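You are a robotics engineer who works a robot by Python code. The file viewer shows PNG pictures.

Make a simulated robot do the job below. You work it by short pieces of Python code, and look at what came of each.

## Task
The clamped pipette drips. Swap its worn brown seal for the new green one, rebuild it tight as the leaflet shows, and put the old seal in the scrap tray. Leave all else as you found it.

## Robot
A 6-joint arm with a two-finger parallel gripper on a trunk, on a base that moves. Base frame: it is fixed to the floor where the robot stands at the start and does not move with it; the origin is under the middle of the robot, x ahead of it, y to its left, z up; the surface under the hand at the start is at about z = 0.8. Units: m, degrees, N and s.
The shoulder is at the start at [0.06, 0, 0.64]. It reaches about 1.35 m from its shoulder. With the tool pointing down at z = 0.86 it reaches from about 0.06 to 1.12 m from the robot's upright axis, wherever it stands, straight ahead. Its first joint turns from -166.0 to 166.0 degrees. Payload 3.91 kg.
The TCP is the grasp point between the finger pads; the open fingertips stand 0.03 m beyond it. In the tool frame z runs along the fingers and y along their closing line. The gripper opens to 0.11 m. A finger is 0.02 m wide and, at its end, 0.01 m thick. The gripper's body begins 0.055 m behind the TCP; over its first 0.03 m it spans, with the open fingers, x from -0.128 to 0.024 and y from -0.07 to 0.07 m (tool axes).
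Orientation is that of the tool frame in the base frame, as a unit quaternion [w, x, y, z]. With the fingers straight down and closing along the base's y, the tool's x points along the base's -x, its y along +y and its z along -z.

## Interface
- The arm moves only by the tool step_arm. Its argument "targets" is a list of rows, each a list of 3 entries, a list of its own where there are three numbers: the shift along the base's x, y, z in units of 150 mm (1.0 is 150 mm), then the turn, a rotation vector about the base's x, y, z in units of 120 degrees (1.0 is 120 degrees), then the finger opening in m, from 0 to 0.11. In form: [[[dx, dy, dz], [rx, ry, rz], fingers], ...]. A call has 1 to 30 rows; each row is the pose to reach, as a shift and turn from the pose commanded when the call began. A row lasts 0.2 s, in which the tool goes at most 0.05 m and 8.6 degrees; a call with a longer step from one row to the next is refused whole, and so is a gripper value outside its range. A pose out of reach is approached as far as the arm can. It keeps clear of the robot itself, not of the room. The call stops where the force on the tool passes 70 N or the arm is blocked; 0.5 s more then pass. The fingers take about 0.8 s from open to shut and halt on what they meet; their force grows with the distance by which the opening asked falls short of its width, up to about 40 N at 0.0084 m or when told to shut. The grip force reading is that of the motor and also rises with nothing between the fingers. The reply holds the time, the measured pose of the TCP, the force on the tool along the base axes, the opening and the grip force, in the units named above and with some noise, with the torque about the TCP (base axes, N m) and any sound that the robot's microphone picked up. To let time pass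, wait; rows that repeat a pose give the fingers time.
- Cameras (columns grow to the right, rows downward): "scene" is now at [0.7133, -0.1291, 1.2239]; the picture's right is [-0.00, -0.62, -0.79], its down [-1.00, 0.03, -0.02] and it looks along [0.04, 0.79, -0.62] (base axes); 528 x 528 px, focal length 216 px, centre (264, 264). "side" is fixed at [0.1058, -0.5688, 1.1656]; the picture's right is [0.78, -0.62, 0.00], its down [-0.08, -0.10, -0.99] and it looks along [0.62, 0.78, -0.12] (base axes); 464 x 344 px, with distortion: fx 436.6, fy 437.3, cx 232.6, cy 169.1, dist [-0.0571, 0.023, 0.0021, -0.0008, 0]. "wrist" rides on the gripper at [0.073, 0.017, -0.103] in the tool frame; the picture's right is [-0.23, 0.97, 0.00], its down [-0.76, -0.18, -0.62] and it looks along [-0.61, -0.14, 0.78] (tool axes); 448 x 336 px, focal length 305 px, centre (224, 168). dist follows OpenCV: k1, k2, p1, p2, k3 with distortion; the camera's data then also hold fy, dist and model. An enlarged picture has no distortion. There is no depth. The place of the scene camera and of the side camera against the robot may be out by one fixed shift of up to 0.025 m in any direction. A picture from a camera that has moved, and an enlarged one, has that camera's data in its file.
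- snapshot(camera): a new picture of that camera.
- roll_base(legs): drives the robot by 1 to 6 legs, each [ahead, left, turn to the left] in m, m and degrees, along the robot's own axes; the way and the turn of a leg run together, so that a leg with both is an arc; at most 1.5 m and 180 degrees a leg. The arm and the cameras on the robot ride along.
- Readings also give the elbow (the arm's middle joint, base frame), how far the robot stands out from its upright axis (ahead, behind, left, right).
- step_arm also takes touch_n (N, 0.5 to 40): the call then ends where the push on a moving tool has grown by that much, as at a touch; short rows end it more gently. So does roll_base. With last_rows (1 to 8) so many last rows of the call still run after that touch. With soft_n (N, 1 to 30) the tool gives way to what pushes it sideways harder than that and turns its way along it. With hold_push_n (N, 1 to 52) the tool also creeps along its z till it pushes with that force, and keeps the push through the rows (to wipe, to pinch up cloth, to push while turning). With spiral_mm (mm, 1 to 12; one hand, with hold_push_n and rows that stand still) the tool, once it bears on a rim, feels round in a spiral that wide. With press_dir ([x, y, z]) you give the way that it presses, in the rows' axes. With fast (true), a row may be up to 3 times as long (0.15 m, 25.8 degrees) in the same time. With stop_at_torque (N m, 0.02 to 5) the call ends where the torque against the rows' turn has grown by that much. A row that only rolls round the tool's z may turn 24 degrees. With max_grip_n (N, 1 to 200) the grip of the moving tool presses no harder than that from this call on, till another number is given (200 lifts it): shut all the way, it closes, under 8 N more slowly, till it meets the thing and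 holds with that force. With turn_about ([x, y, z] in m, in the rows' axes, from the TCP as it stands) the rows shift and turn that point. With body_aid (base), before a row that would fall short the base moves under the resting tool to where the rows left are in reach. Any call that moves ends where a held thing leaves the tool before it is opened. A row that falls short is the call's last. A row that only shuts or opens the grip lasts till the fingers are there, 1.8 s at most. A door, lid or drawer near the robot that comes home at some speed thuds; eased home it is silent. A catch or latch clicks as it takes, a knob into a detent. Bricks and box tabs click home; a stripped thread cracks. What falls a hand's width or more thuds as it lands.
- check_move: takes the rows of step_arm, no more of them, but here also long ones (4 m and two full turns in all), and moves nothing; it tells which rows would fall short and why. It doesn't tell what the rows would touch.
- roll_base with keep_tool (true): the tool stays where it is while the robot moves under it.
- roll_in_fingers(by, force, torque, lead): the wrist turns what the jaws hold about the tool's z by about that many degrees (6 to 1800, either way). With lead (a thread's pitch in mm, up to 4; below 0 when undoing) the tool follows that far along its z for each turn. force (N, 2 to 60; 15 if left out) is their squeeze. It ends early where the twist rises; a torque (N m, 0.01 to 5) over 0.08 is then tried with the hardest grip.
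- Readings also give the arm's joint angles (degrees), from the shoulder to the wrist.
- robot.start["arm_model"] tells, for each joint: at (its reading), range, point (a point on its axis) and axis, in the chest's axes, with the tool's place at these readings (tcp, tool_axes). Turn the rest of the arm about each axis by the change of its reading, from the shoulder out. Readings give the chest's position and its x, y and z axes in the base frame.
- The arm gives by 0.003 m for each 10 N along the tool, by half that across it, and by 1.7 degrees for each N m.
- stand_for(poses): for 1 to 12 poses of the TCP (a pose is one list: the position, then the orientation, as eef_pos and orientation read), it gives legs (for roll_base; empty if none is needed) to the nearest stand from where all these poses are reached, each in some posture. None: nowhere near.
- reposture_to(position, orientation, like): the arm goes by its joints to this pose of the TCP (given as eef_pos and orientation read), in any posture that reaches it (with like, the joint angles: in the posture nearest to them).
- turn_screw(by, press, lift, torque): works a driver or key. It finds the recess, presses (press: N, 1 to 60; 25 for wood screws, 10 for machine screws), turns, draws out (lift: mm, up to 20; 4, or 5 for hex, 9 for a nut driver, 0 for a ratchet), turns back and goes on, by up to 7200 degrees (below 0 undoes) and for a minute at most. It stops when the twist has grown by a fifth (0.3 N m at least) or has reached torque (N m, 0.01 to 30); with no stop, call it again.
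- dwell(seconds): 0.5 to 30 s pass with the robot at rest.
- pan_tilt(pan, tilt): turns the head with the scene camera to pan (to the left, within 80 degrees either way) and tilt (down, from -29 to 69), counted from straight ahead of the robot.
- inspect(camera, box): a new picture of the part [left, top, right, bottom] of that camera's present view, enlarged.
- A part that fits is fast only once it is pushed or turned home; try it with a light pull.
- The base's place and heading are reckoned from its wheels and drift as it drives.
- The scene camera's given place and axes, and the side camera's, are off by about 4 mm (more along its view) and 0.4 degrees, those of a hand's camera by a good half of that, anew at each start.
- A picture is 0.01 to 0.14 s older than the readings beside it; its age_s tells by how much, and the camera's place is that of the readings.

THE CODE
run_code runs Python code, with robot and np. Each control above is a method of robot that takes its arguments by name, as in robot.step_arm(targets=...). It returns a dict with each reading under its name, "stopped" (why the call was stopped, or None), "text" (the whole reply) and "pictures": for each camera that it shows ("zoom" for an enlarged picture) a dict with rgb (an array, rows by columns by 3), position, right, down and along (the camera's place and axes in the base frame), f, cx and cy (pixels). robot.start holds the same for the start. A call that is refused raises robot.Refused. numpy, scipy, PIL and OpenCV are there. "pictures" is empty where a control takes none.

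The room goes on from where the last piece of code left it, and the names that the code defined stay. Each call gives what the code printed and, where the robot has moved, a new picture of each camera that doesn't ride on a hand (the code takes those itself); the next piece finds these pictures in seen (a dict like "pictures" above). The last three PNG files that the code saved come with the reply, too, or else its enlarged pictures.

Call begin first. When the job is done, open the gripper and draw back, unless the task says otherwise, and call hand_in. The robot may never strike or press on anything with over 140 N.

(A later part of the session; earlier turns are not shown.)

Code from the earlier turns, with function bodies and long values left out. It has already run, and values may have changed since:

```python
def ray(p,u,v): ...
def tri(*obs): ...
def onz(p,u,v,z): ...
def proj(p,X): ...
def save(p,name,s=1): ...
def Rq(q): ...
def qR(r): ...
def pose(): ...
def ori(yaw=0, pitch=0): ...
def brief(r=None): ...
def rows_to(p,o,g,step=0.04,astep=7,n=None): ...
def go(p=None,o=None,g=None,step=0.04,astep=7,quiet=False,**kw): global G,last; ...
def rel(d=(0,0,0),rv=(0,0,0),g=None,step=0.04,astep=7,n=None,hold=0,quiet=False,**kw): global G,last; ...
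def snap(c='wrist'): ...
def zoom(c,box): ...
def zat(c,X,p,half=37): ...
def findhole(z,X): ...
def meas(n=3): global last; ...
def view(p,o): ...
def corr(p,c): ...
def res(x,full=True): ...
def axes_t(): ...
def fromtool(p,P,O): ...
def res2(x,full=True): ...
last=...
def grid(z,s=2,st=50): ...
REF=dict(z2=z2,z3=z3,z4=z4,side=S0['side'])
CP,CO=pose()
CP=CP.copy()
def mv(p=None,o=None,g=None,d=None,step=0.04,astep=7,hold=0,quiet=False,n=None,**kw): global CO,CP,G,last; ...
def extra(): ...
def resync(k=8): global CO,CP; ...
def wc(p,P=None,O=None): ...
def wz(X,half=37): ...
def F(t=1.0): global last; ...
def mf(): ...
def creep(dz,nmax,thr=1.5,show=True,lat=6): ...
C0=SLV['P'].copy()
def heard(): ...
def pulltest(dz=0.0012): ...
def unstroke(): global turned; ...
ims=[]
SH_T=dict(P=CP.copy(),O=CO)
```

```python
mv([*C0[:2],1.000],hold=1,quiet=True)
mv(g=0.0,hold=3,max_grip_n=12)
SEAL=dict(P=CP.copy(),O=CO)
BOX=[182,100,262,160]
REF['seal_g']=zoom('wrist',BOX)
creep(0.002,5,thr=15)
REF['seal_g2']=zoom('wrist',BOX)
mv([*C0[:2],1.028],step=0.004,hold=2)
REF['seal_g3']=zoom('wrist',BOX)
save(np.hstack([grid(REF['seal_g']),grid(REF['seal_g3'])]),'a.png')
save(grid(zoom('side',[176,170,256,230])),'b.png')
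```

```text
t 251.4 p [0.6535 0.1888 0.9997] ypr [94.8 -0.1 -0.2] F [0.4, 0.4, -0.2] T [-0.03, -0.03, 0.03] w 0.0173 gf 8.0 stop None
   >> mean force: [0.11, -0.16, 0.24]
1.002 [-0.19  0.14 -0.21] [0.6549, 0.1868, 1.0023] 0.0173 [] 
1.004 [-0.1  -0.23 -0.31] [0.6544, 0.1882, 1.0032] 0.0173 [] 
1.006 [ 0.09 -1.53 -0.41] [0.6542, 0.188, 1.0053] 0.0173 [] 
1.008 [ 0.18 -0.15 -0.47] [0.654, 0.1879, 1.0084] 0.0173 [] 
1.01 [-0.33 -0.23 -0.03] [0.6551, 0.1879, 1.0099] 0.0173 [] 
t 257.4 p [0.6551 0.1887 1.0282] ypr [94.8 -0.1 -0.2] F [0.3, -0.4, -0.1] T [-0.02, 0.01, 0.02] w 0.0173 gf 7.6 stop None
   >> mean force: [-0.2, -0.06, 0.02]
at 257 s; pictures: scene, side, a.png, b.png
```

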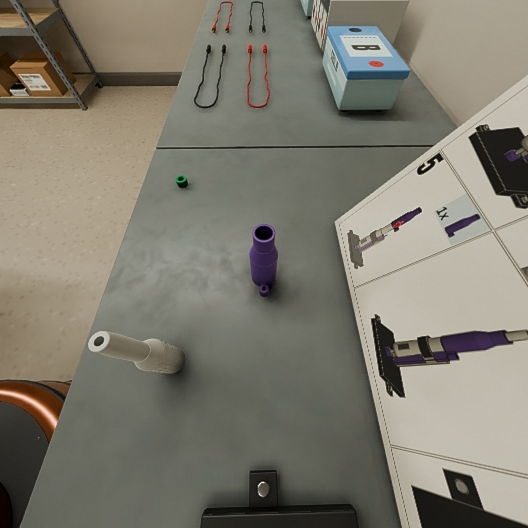

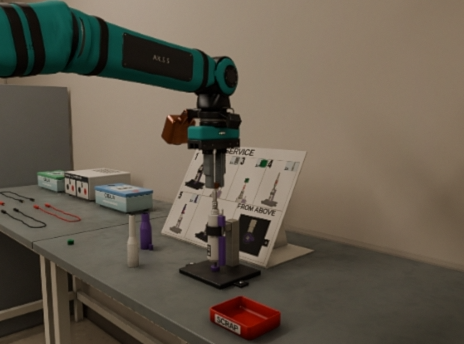

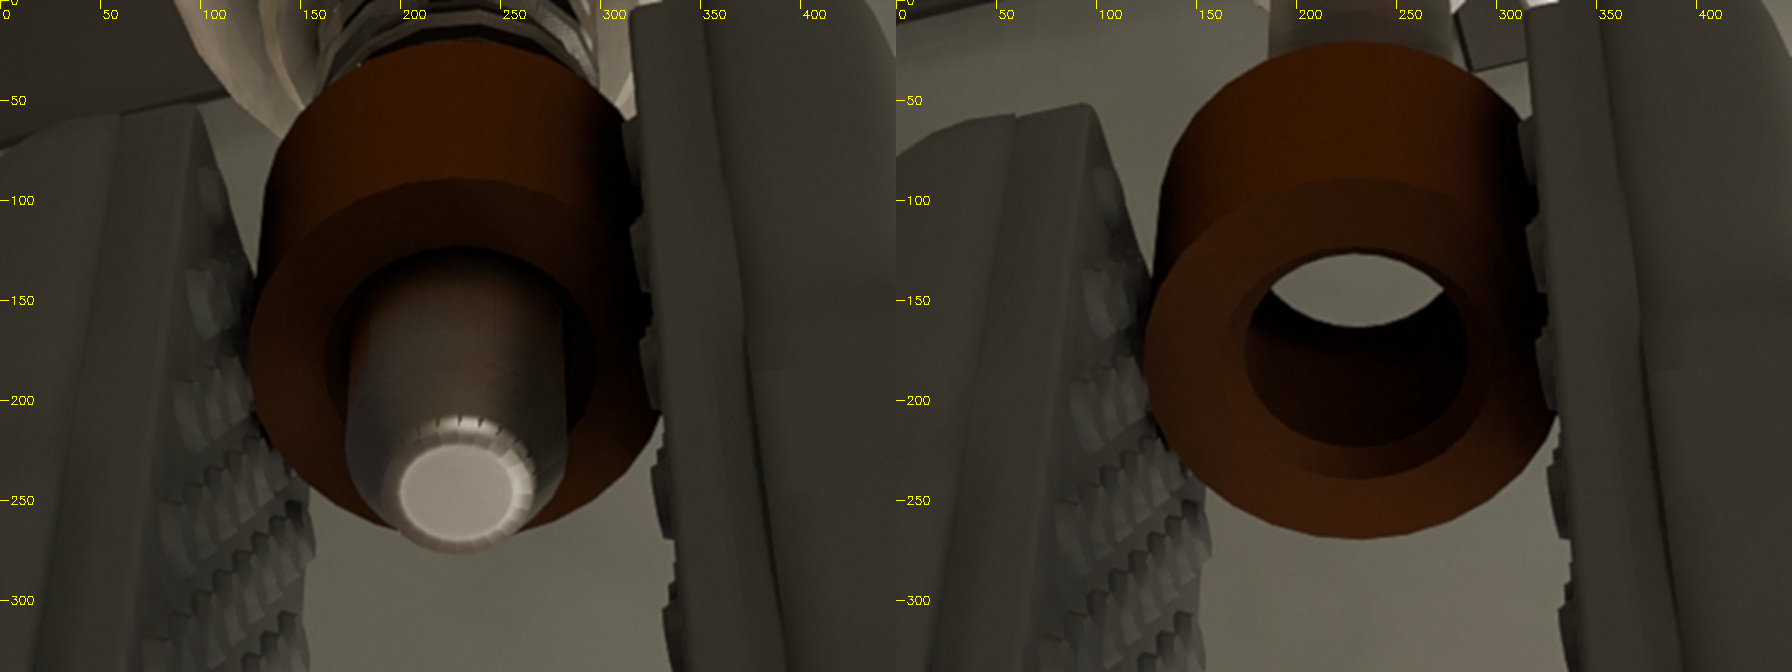

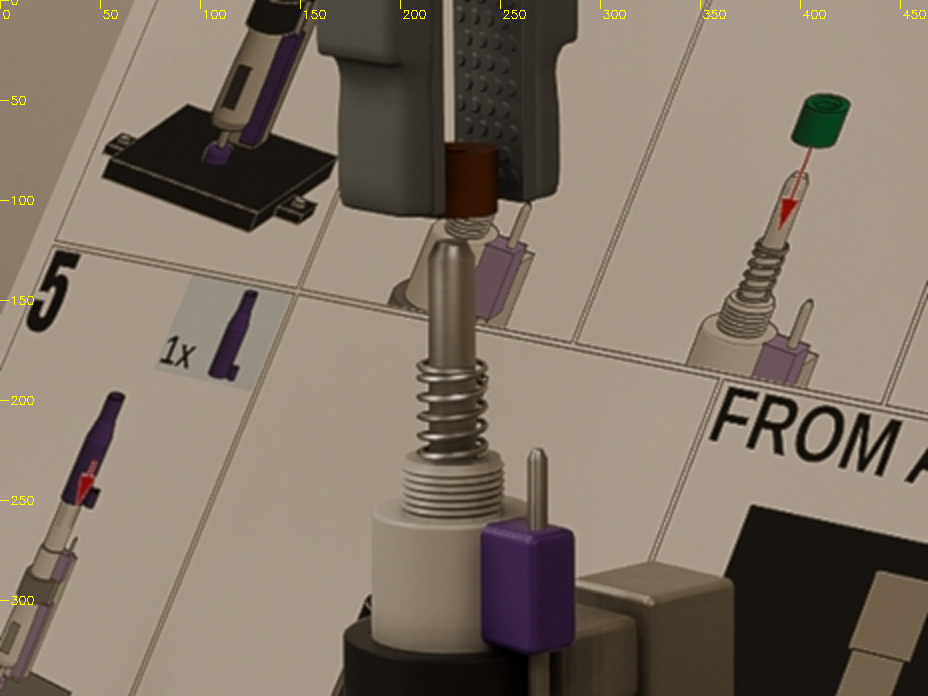

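```python
mv([*C0[:2],1.09],step=0.02,quiet=True)
mv([0.555,-0.035,1.09],step=0.03,quiet=True)
mv(o=ori(0),quiet=True)
mv([0.555,-0.035,0.90],step=0.03,hold=1)
w=wc(snap());save(grid(w),'w.png')
print(proj(w,[0.555,-0.035,0.803]))
save(zoom('side',[190,250,310,340]),'s.png',2)
```

```text
t 267.1 p [ 0.5551 -0.0353  0.8993] ypr [0.2 0.  0. ] F [0.5, 0.1, -0.2] T [0.01, 0.03, -0.01] w 0.0173 gf 8.2 stop None
[222.7614  69.1688]
at 267 s; pictures: scene, side, w.png, s.png
```

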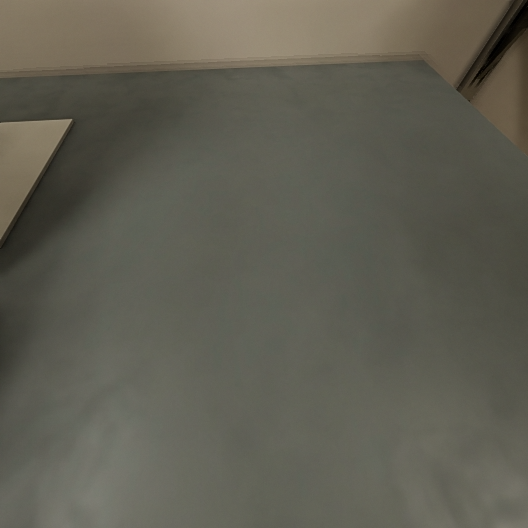

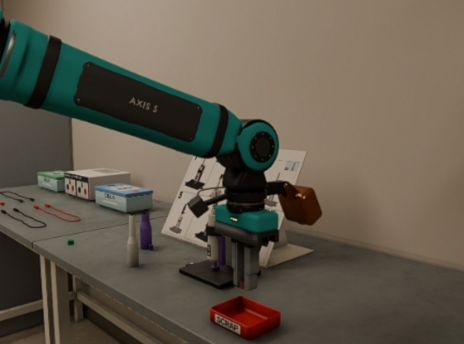

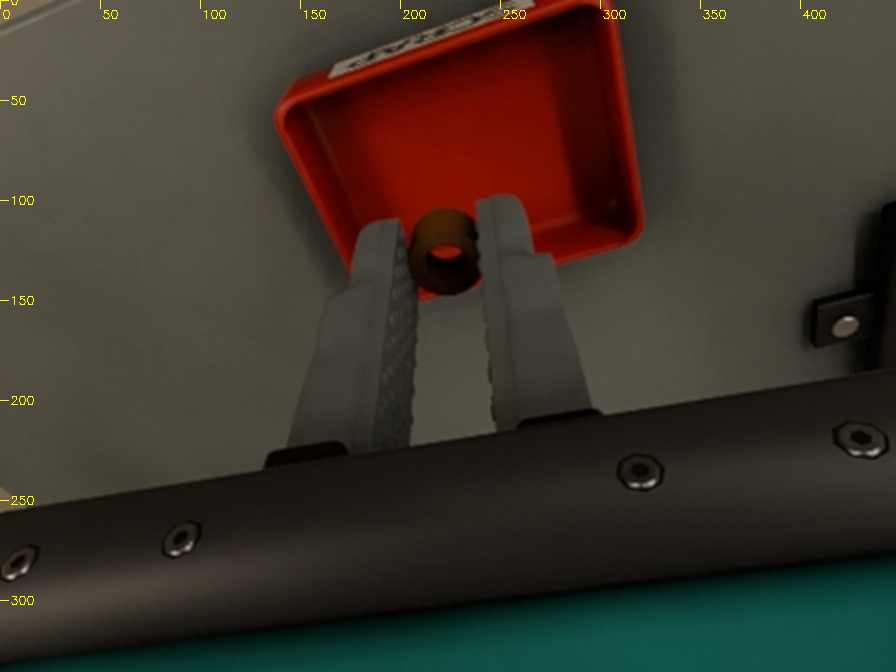

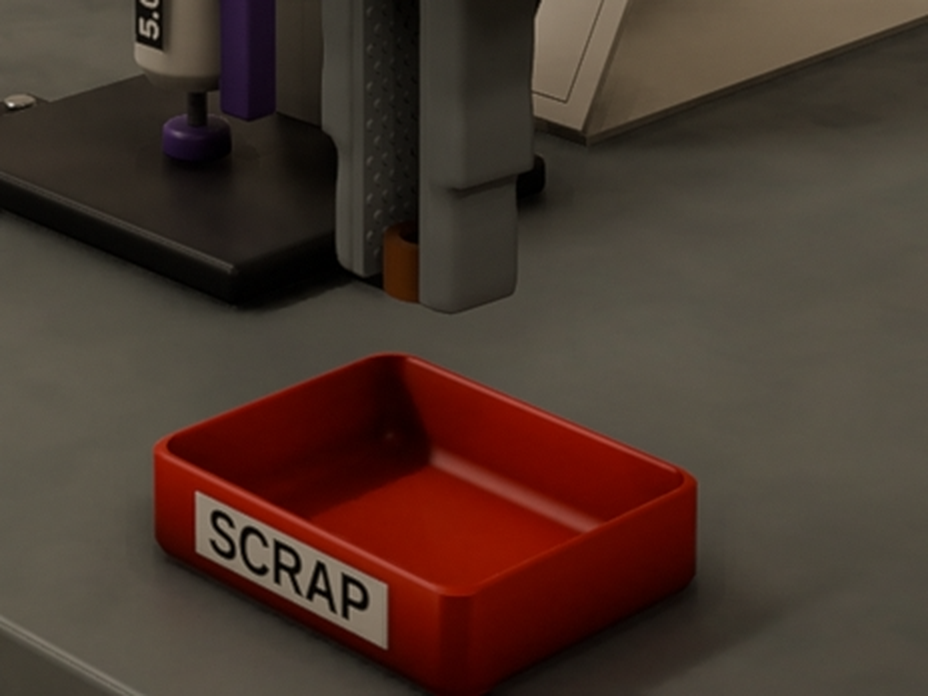

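```python
mv([0.556,-0.033,0.84],step=0.01,hold=1,quiet=True)
creep(-0.001,10,thr=1.0)
mv(d=[0,0,0.0005],quiet=True)
mv(g=0.03,hold=2,quiet=True)
mv(d=[0,0,0.07],step=0.015)
save(grid(snap()),'w.png')
mv([0.555,-0.035,1.10],quiet=True)
mv(o=ori(95),quiet=True)
mv([0.52,0.30,1.10],quiet=True)
mv([0.478,0.636,1.08],g=0.05,quiet=True)
mv([0.478,0.636,0.90],hold=1)
w=wc(snap());save(grid(w),'w2.png')
print(proj(w,[0.478,0.636,0.813]))
```

```text
0.839 [-0.18  0.09  0.09] [0.5559, -0.0347, 0.8394] 0.0173 [] 
0.838 [-0.01  0.28  0.  ] [0.5555, -0.0338, 0.8388] 0.0173 [] 
0.837 [0.01 0.12 0.23] [0.5557, -0.0332, 0.8364] 0.0173 [] 
0.836 [ 0.06 -0.19  0.24] [0.5553, -0.0336, 0.8358] 0.0173 [] 
0.835 [-0.53 -0.06  1.79] [0.5557, -0.0324, 0.8352] 0.0173 [] 
t 276.3 p [ 0.5556 -0.0327  0.9052] ypr [-0.2 -0.1  0. ] F [-0.3, 0.0, -0.5] T [0.01, 0.0, 0.0] w 0.0304 gf 0.1 stop None
t 288.1 p [0.4778 0.6353 0.9001] ypr [94.8 -0.2 -0. ] F [0.6, 1.0, -0.3] T [0.01, 0.0, 0.0] w 0.0506 gf 0.0 stop None
[222.7339  74.8931]
at 288 s; pictures: scene, side, w.png, w2.png
```

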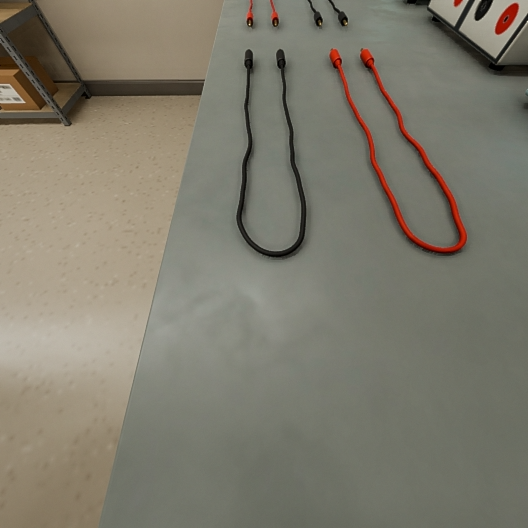

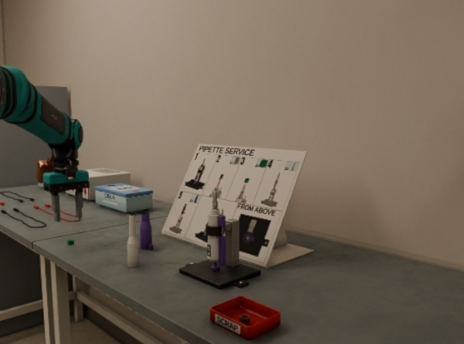

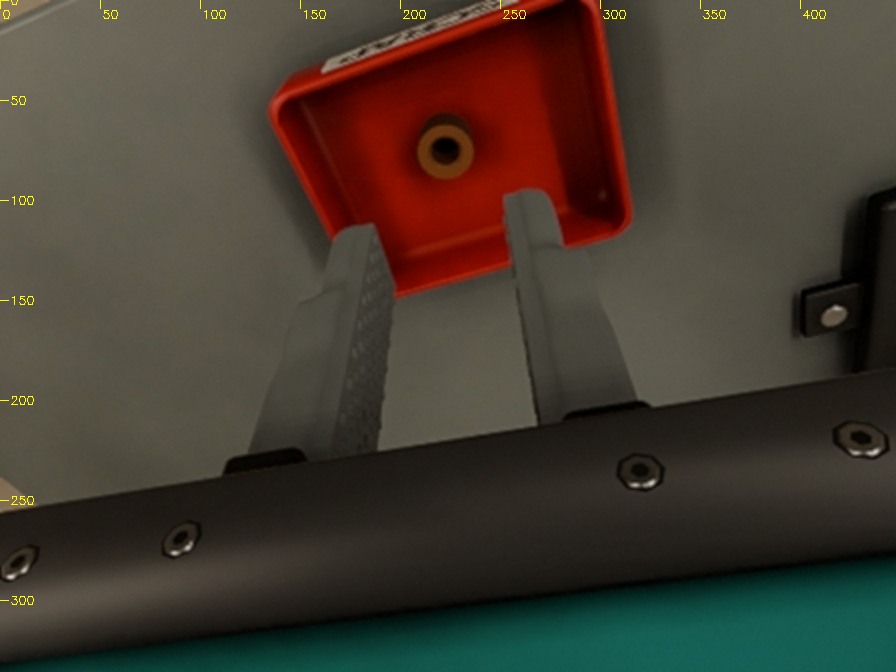

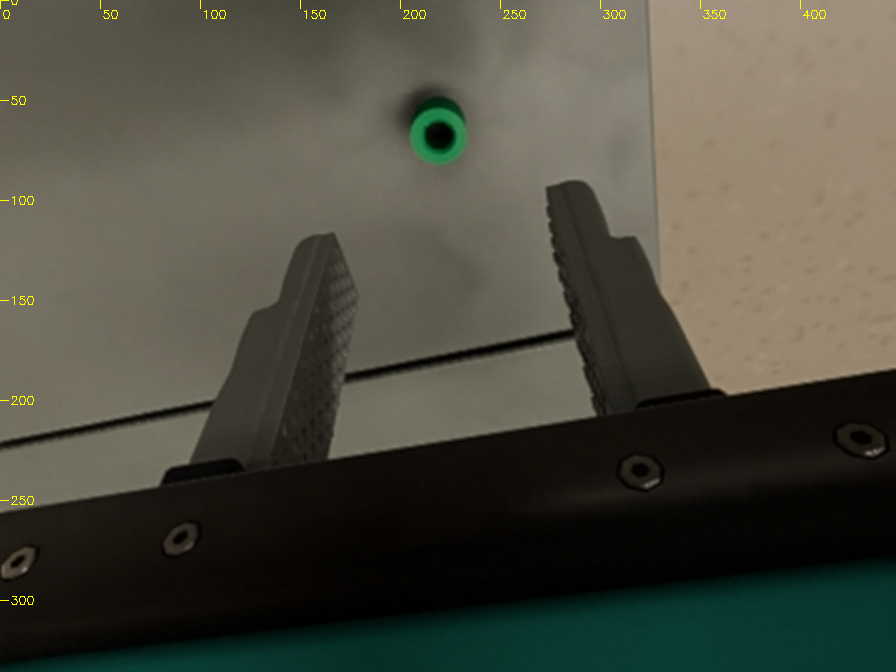

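```python
Xg=onz(w,219.5,67.5,0.813);print(Xg)
mv([Xg[0],Xg[1],0.85],g=0.04,step=0.015,quiet=True)
mv([Xg[0],Xg[1],0.836],step=0.004,hold=1,quiet=True)
creep(-0.001,5,thr=1.0)
z=zoom('wrist',BOX)
save(np.hstack([grid(REF['seal_g3']),grid(z)]),'a.png')
save(zoom('side',[35,210,113,268]),'s.png',2)
```

```text
[0.4793 0.631  0.813 ]
0.835 [ 0.05 -0.03  0.16] [0.4791, 0.631, 0.8345] 0.0418 [] 
0.834 [ 0.14 -0.1   0.17] [0.479, 0.6308, 0.8331] 0.0404 [] 
0.833 [ 0.09 -0.22 -0.01] [0.4789, 0.6306, 0.8326] 0.0404 [] 
0.832 [-0.05  0.1  -0.15] [0.4778, 0.6305, 0.832] 0.0404 [] 
0.831 [ 0.09  0.32 -0.23] [0.4785, 0.6306, 0.8313] 0.0404 []
at 298 s; pictures: scene, side, a.png, s.png
```

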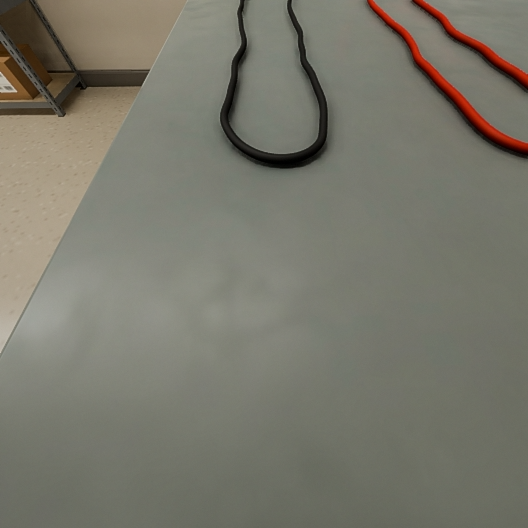

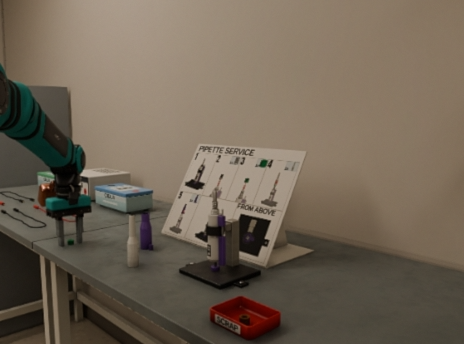

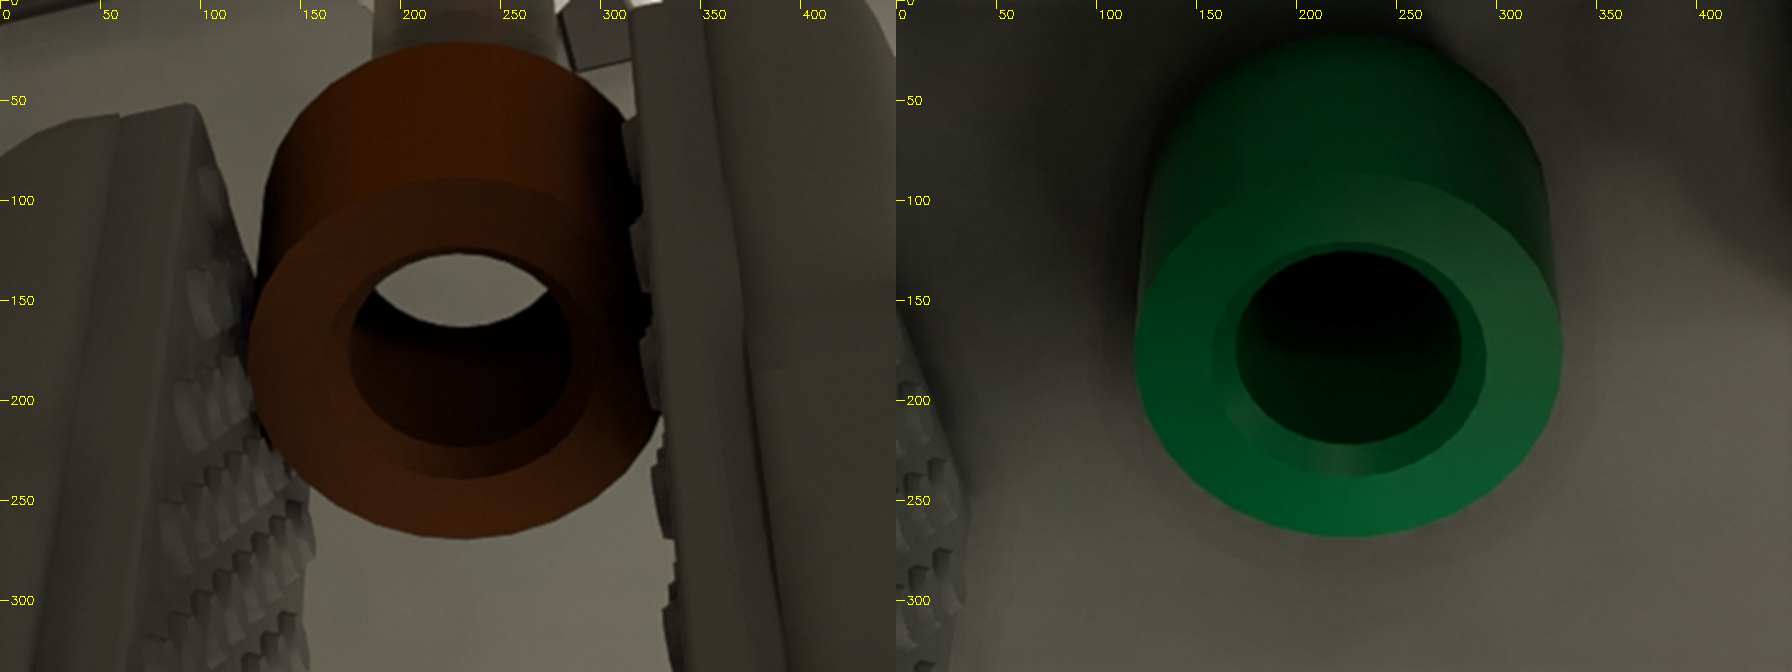

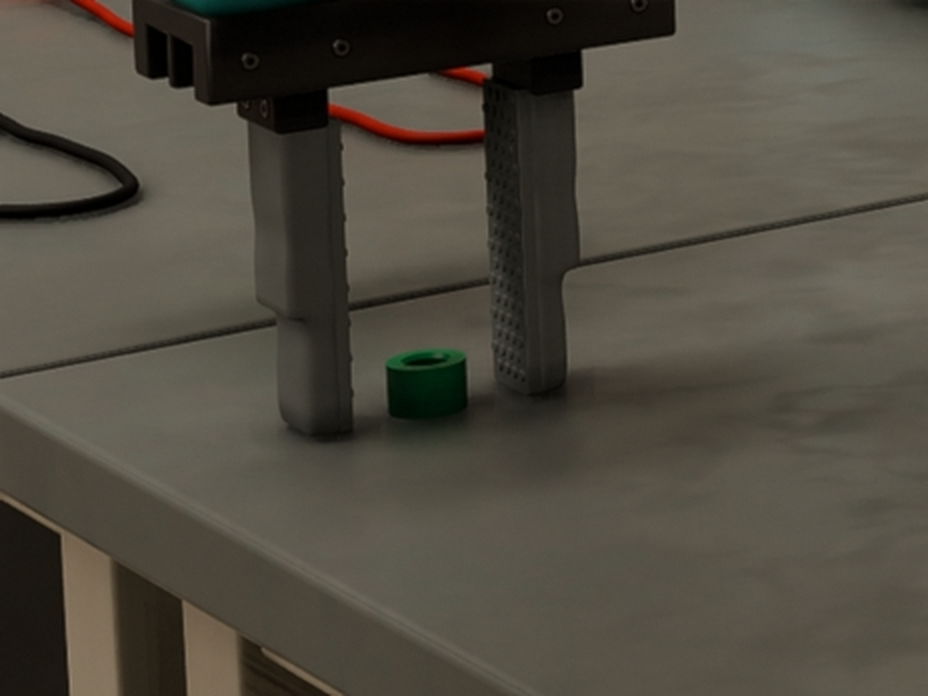

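```python
mv(g=0.0,hold=3,max_grip_n=12)
mv(d=[0,0,0.03],step=0.008,quiet=True)
z0=zoom('wrist',BOX)
mv([Xg[0],Xg[1],1.09],quiet=True)
mv([*C0[:2],1.09],quiet=True)
mv([*C0[:2],1.04],step=0.015,quiet=True)
mv([*C0[:2],1.028],step=0.004,hold=2)
z=zoom('wrist',BOX)
save(np.hstack([grid(REF['seal_g3']),grid(z)]),'a.png')
save(grid(zoom('side',[176,170,256,230])),'b.png')
```

```text
t 300.8 p [0.4781 0.6301 0.831 ] ypr [94.8 -0.   0.2] F [0.9, 0.3, 0.5] T [-0.03, 0.02, 0.02] w 0.0172 gf 10.0 stop None
   >> mean force: [0.03, 0.03, 0.24]
t 309.4 p [0.6567 0.1864 1.0269] ypr [94.6 -0.   0.2] F [-0.4, -0.1, -0.7] T [0.0, -0.01, -0.01] w 0.0172 gf 9.2 stop None
   >> mean force: [-0.4, -0.31, 0.55]
at 309 s; pictures: scene, side, a.png, b.png
```

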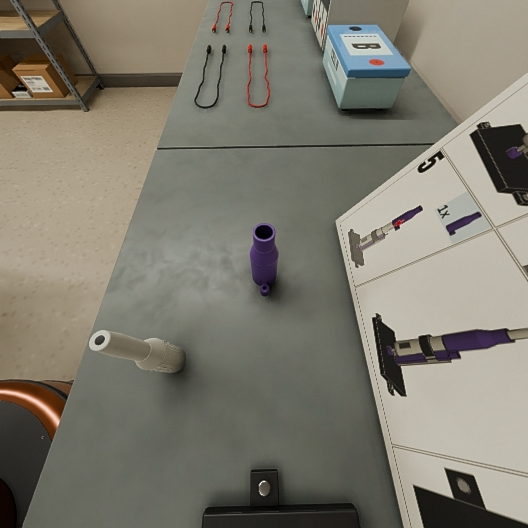

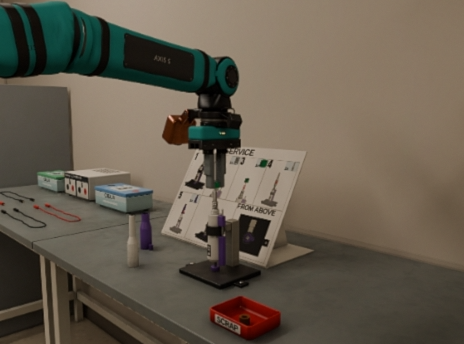

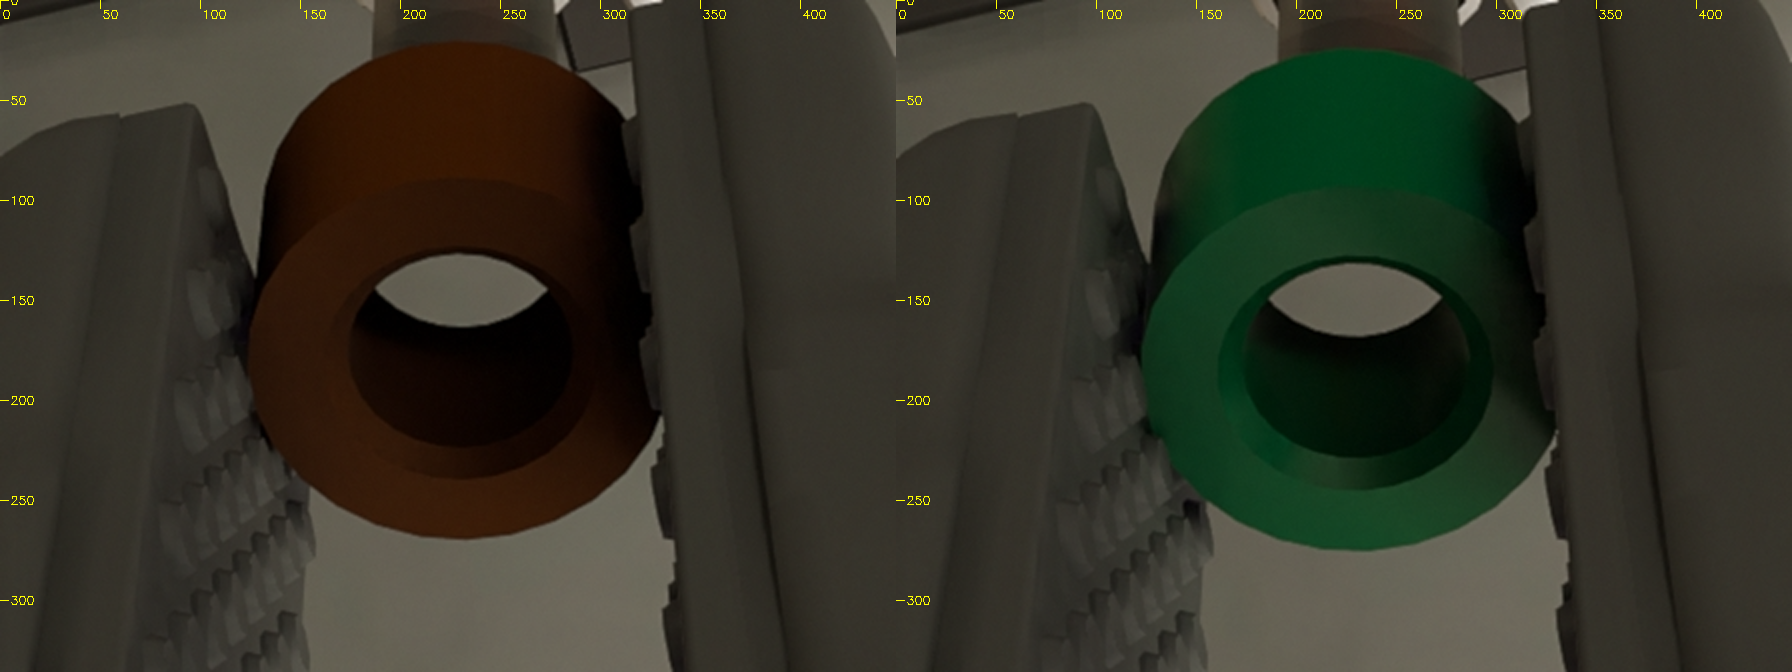

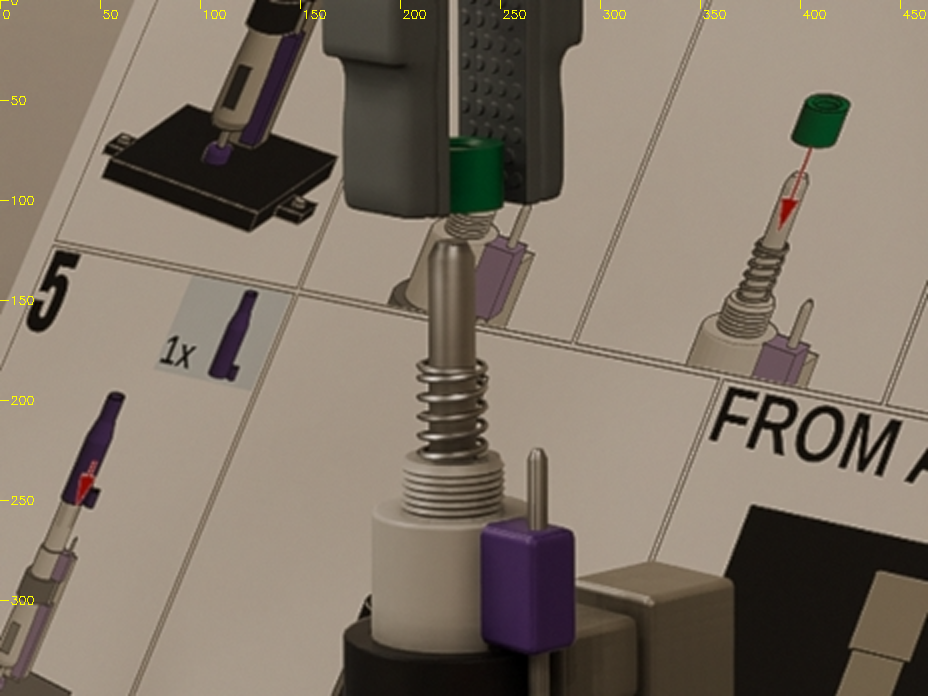

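```python
mv(d=[-0.0004,0.0007,-0.003],hold=2,quiet=True)
b1=grid(zoom('side',[176,170,256,230]))[:,250:700]
creep(-0.002,12,thr=2.0,lat=3)
z=zoom('wrist',BOX)
save(np.hstack([grid(REF['seal_g']),grid(z)]),'a.png')
save(np.hstack([b1,grid(zoom('side',[176,170,256,230]))[:,250:700]]),'b.png')
```

```text
1.023 [-0.01 -0.09  0.22] [0.6549, 0.1875, 1.0224] 0.0172 [] 
1.021 [-0.27 -0.13 -0.22] [0.6551, 0.1868, 1.0201] 0.0172 [] 
1.019 [0.18 0.1  0.23] [0.6545, 0.188, 1.0196] 0.0172 [] 
1.017 [-0.05  0.14  0.16] [0.6552, 0.1877, 1.0166] 0.0172 [] 
1.015 [ 1.01 -1.18  0.25] [0.6554, 0.1877, 1.0145] 0.0172 [] 
1.013 [ 0.65 -2.05  0.34] [0.655, 0.1874, 1.0125] 0.0172 [] 
1.011 [ 0.15 -2.43  0.41] [0.6566, 0.1882, 1.0112] 0.0172 [] 
1.009 [-0.01 -2.04 -0.03] [0.655, 0.1888, 1.0078] 0.0172 [] 
1.007 [ 0.04 -1.97  0.55] [0.6546, 0.1875, 1.0059] 0.0172 [] 
1.005 [ 0.11 -2.05  0.54] [0.6542, 0.1886, 1.0036] 0.0172 [] 
1.003 [-0.19 -1.75  0.12] [0.6549, 0.1886, 1.0025] 0.0172 [] 
1.001 [ 1.46 -2.3   0.72] [0.6544, 0.1874, 1.0005] 0.0172 []
at 321 s; pictures: scene, side, a.png, b.png
```

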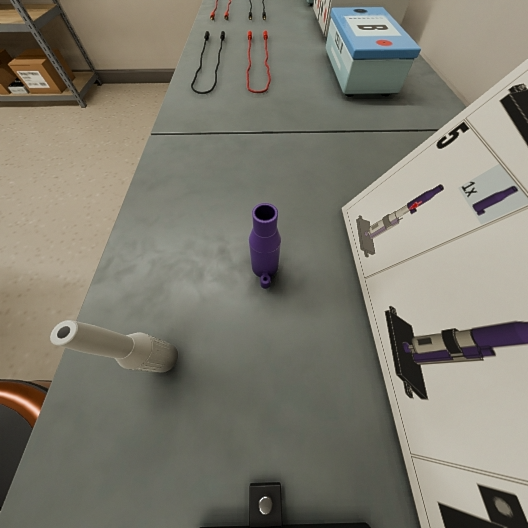

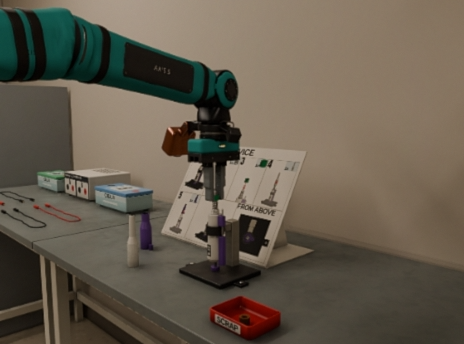

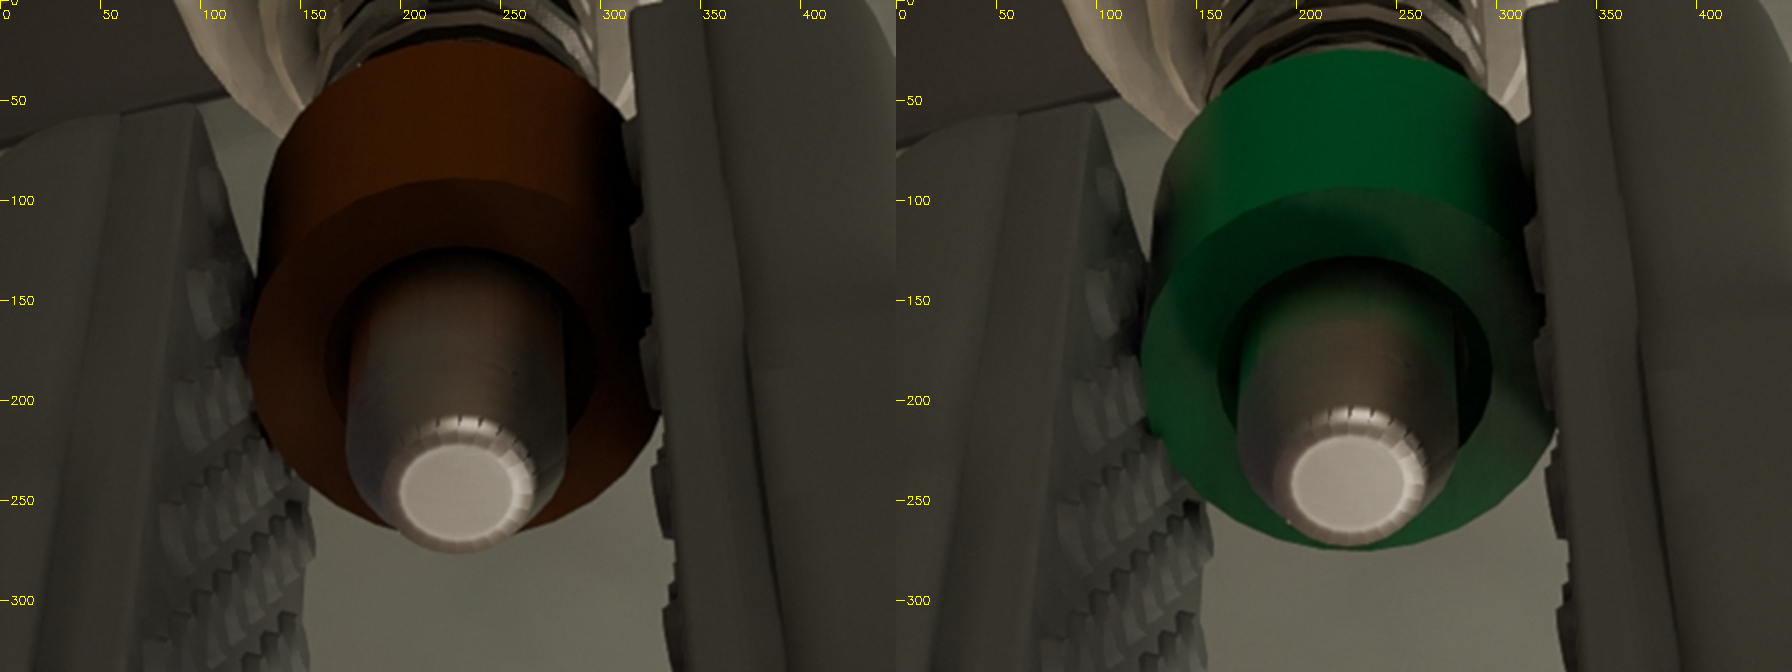

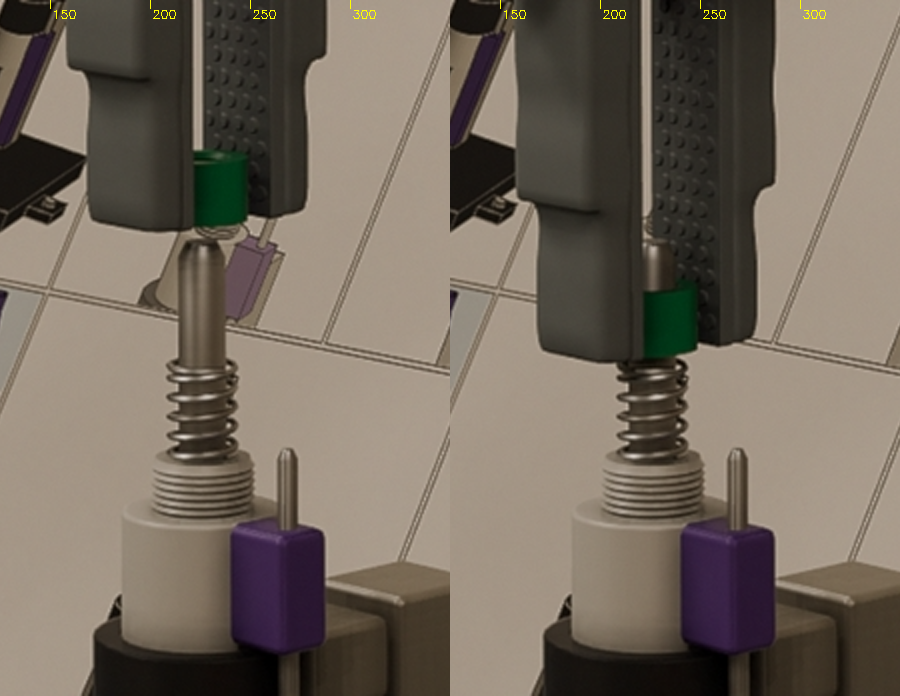

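```python
mv(d=[0.0002,-0.0004,0],hold=2,quiet=True);print(mf())
creep(-0.0007,6,thr=1.3,lat=4)
mv(g=0.04,hold=3,quiet=True)
mv([*C0[:2],1.05],step=0.012)
save(np.hstack([grid(REF['seal'])[:,250:700],grid(zoom('side',[176,170,256,230]))[:,250:700]]),'b.png')
```

```text
[ 0.97 -1.87  0.2 ]
1.0003 [-0.04  0.08  0.01] [0.6551, 0.1882, 1.0003] 0.0172 [] 
0.9996 [ 0.14 -0.31 -0.03] [0.6549, 0.1875, 0.9982] 0.0172 [] 
0.9989 [-0.1  -0.36 -0.07] [0.6549, 0.1879, 0.998] 0.0172 [] 
0.9982 [ 0.11 -0.57  0.49] [0.6549, 0.1879, 0.9979] 0.0172 [] 
0.9975 [0.08 0.98 2.53] [0.656, 0.1892, 0.9973] 0.0172 [] 
t 329.2 p [0.6552 0.1873 1.0492] ypr [94.8 -0.   0.2] F [-0.6, 0.1, 0.4] T [0.01, 0.01, 0.0] w 0.04 gf 0.1 stop None
at 329 s; pictures: scene, side, b.png
```

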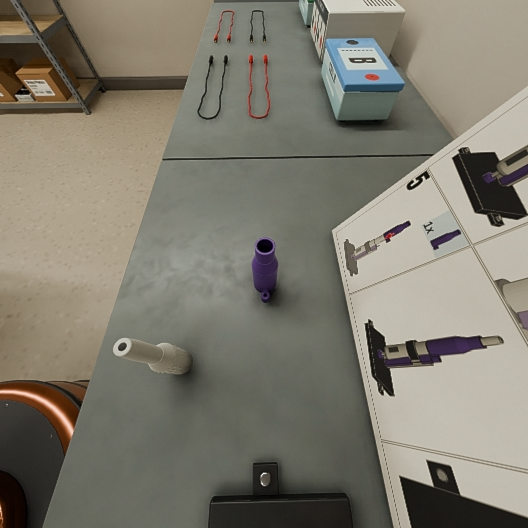

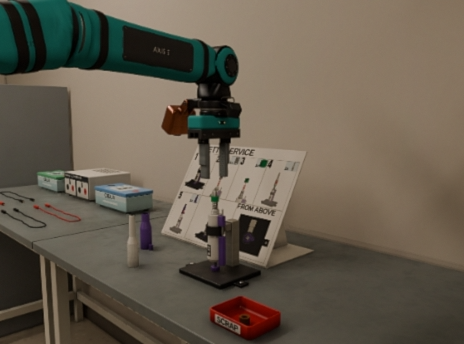

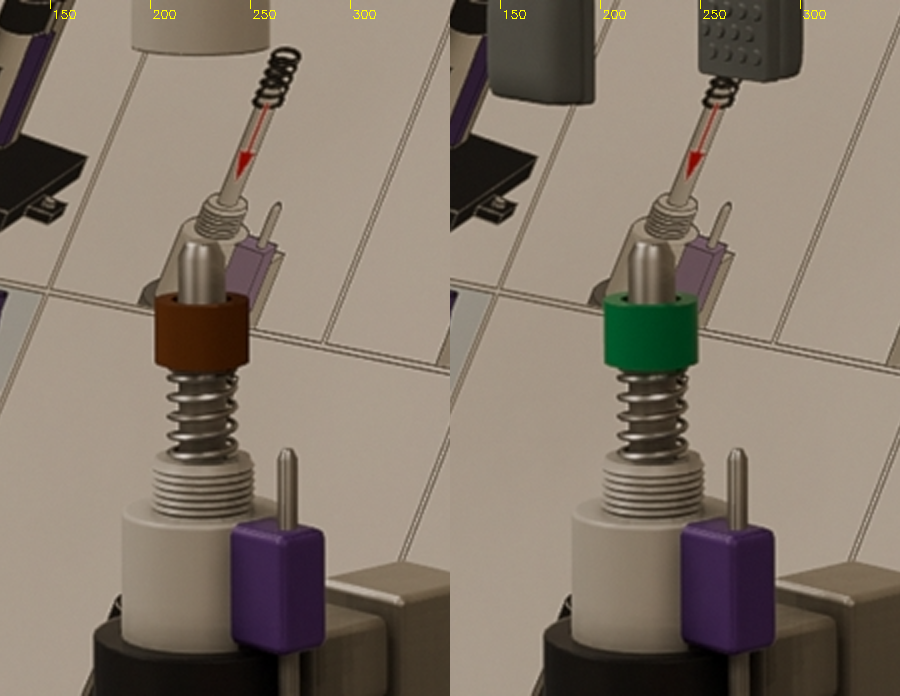

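```python
mv([*C0[:2],1.08],g=0.055,quiet=True)
mv([0.54,0.36,1.08],quiet=True)
mv([0.54,0.36,0.96],quiet=True)
mv([0.54,0.36,0.89],step=0.015,quiet=True)
mv(SH_T['P'],step=0.005,hold=2)
z=zoom('wrist',[176,30,276,105])
save(np.hstack([grid(REF['sh_t']),grid(z)]),'a.png')
save(np.hstack([grid(REF['shaft_up'][2]),grid(z)]),'b.png')
```

```text
t 335.9 p [0.5393 0.3589 0.8711] ypr [94.8  0.  -0.3] F [-0.4, 0.3, 0.2] T [0.02, -0.02, 0.0] w 0.0552 gf 0.1 stop None
   >> mean force: [0.26, 0.17, 0.29]
at 336 s; pictures: scene, side, a.png, b.png
```

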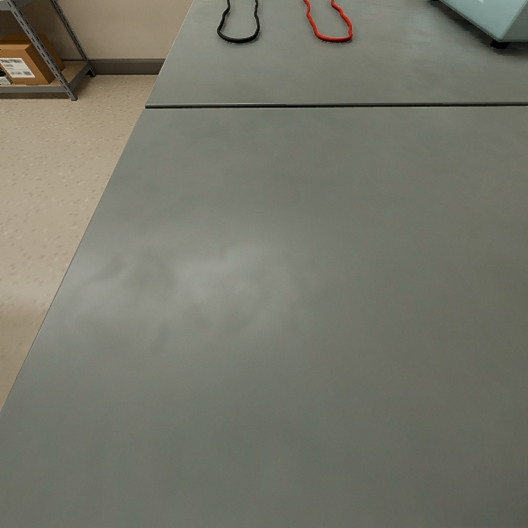

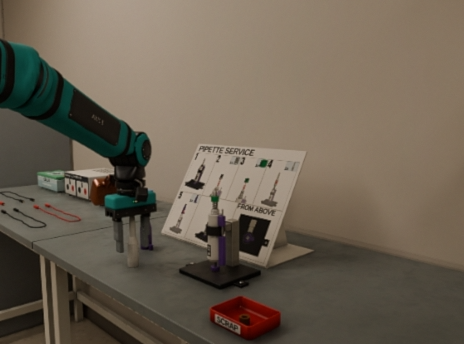

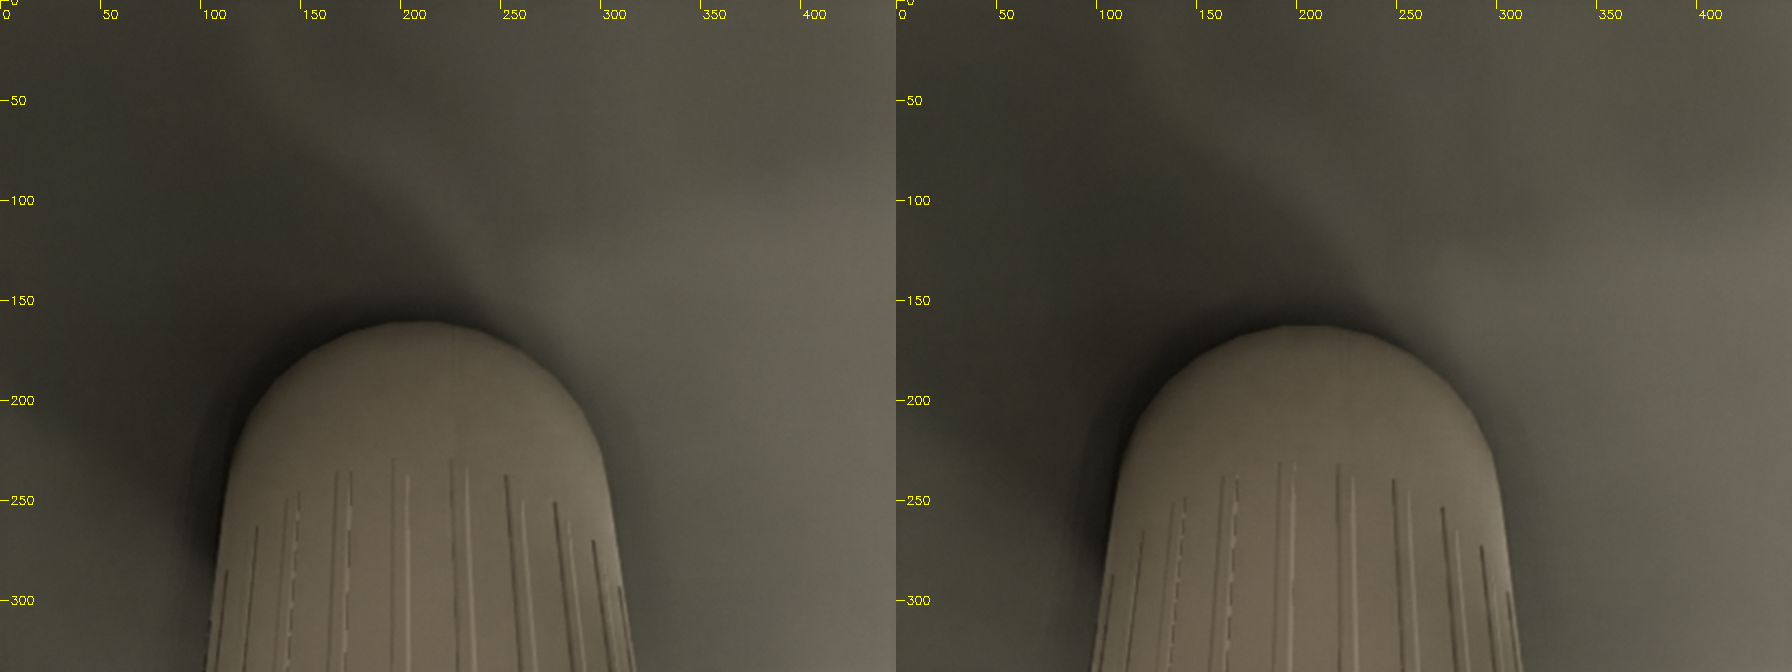

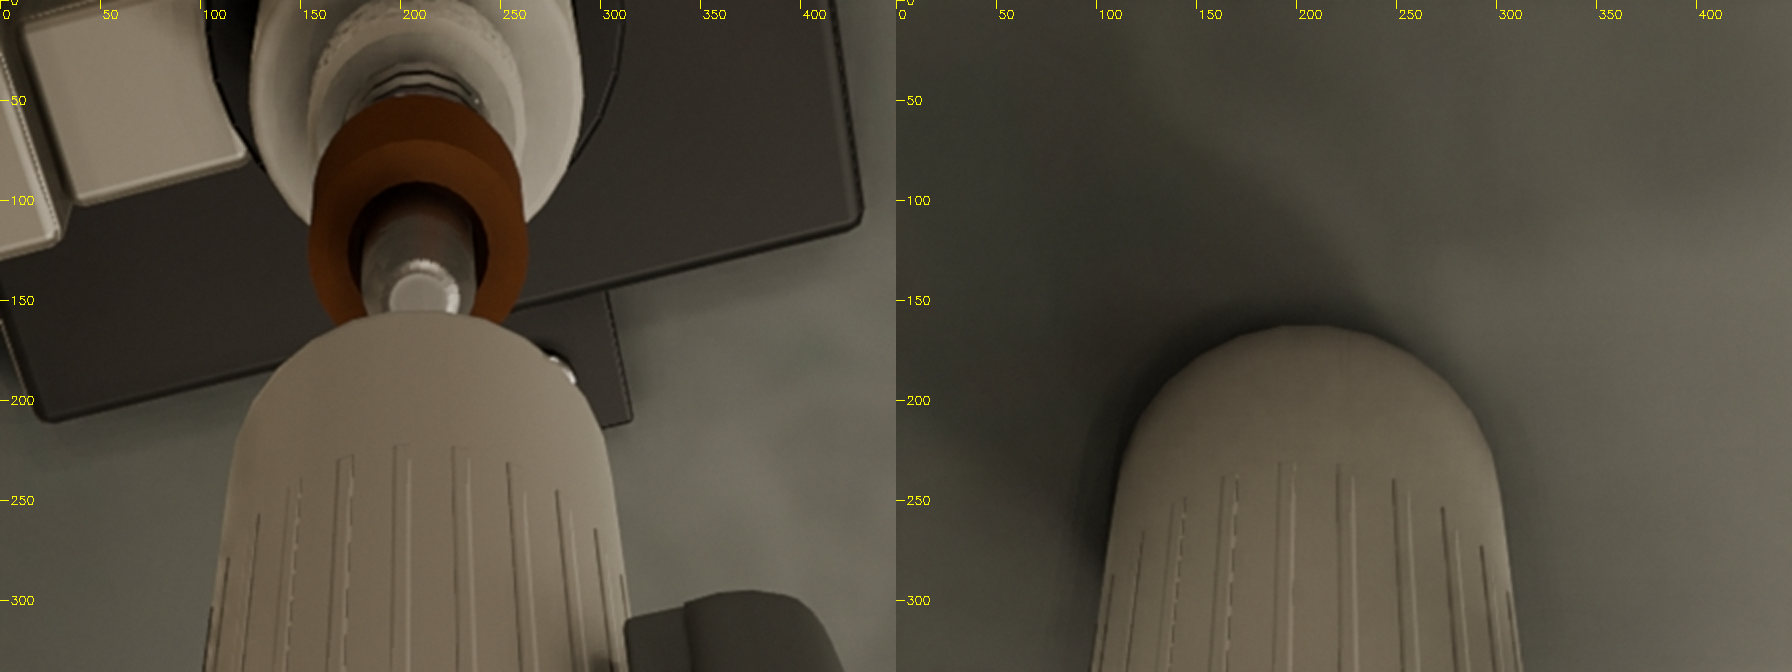

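```python
mv(d=[0.0007,0.0007,0.0002],g=0.032,hold=2,quiet=True)
mv(g=0.0,hold=3,max_grip_n=25,quiet=True)
mv(g=0.0,hold=2,max_grip_n=200)
mv(d=[0,0,0.03],step=0.008,quiet=True)
mv([CP[0],CP[1],1.12],quiet=True)
mv([*C0[:2],1.12],step=0.025,quiet=True)
mv([*C0[:2],1.10],step=0.01,hold=2)
z=zoom('wrist',[176,30,276,105])
save(np.hstack([grid(REF['shaft_up'][2]),grid(z)]),'a.png')
b1=grid(zoom('side',[176,170,256,230]))[:,250:700]
mv(o=ori(180),astep=8,quiet=True)
mv([*C0[:2],1.07],step=0.01,hold=2)
save(np.hstack([grid(REF['seal'])[:,250:700],b1,grid(zoom('side',[176,170,256,230]))[:,250:700]]),'b.png')
save(grid(zoom('wrist',[176,30,276,105])),'c.png')
```

```text
t 339.2 p [0.54   0.3613 0.8714] ypr [94.8 -0.   0.2] F [-0.3, 0.2, 0.1] T [0.01, -0.01, 0.0] w 0.0247 gf 39.0 stop None
   >> mean force: [0.08, -0.04, -0.05]
t 345.9 p [0.6565 0.1877 1.0996] ypr [94.8 -0.   0.2] F [0.1, 0.1, -1.6] T [0.0, -0.01, 0.04] w 0.0247 gf 38.7 stop None
   >> mean force: [0.15, -0.08, -0.68]
t 349.8 p [0.6551 0.1872 1.0684] ypr [179.9  -0.5   0. ] F [0.3, 0.2, -0.1] T [-0.01, -0.01, -0.02] w 0.0247 gf 38.8 stop None
   >> mean force: [-0.11, -0.03, -0.48]
at 350 s; pictures: scene, side, a.png, b.png, c.png
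```

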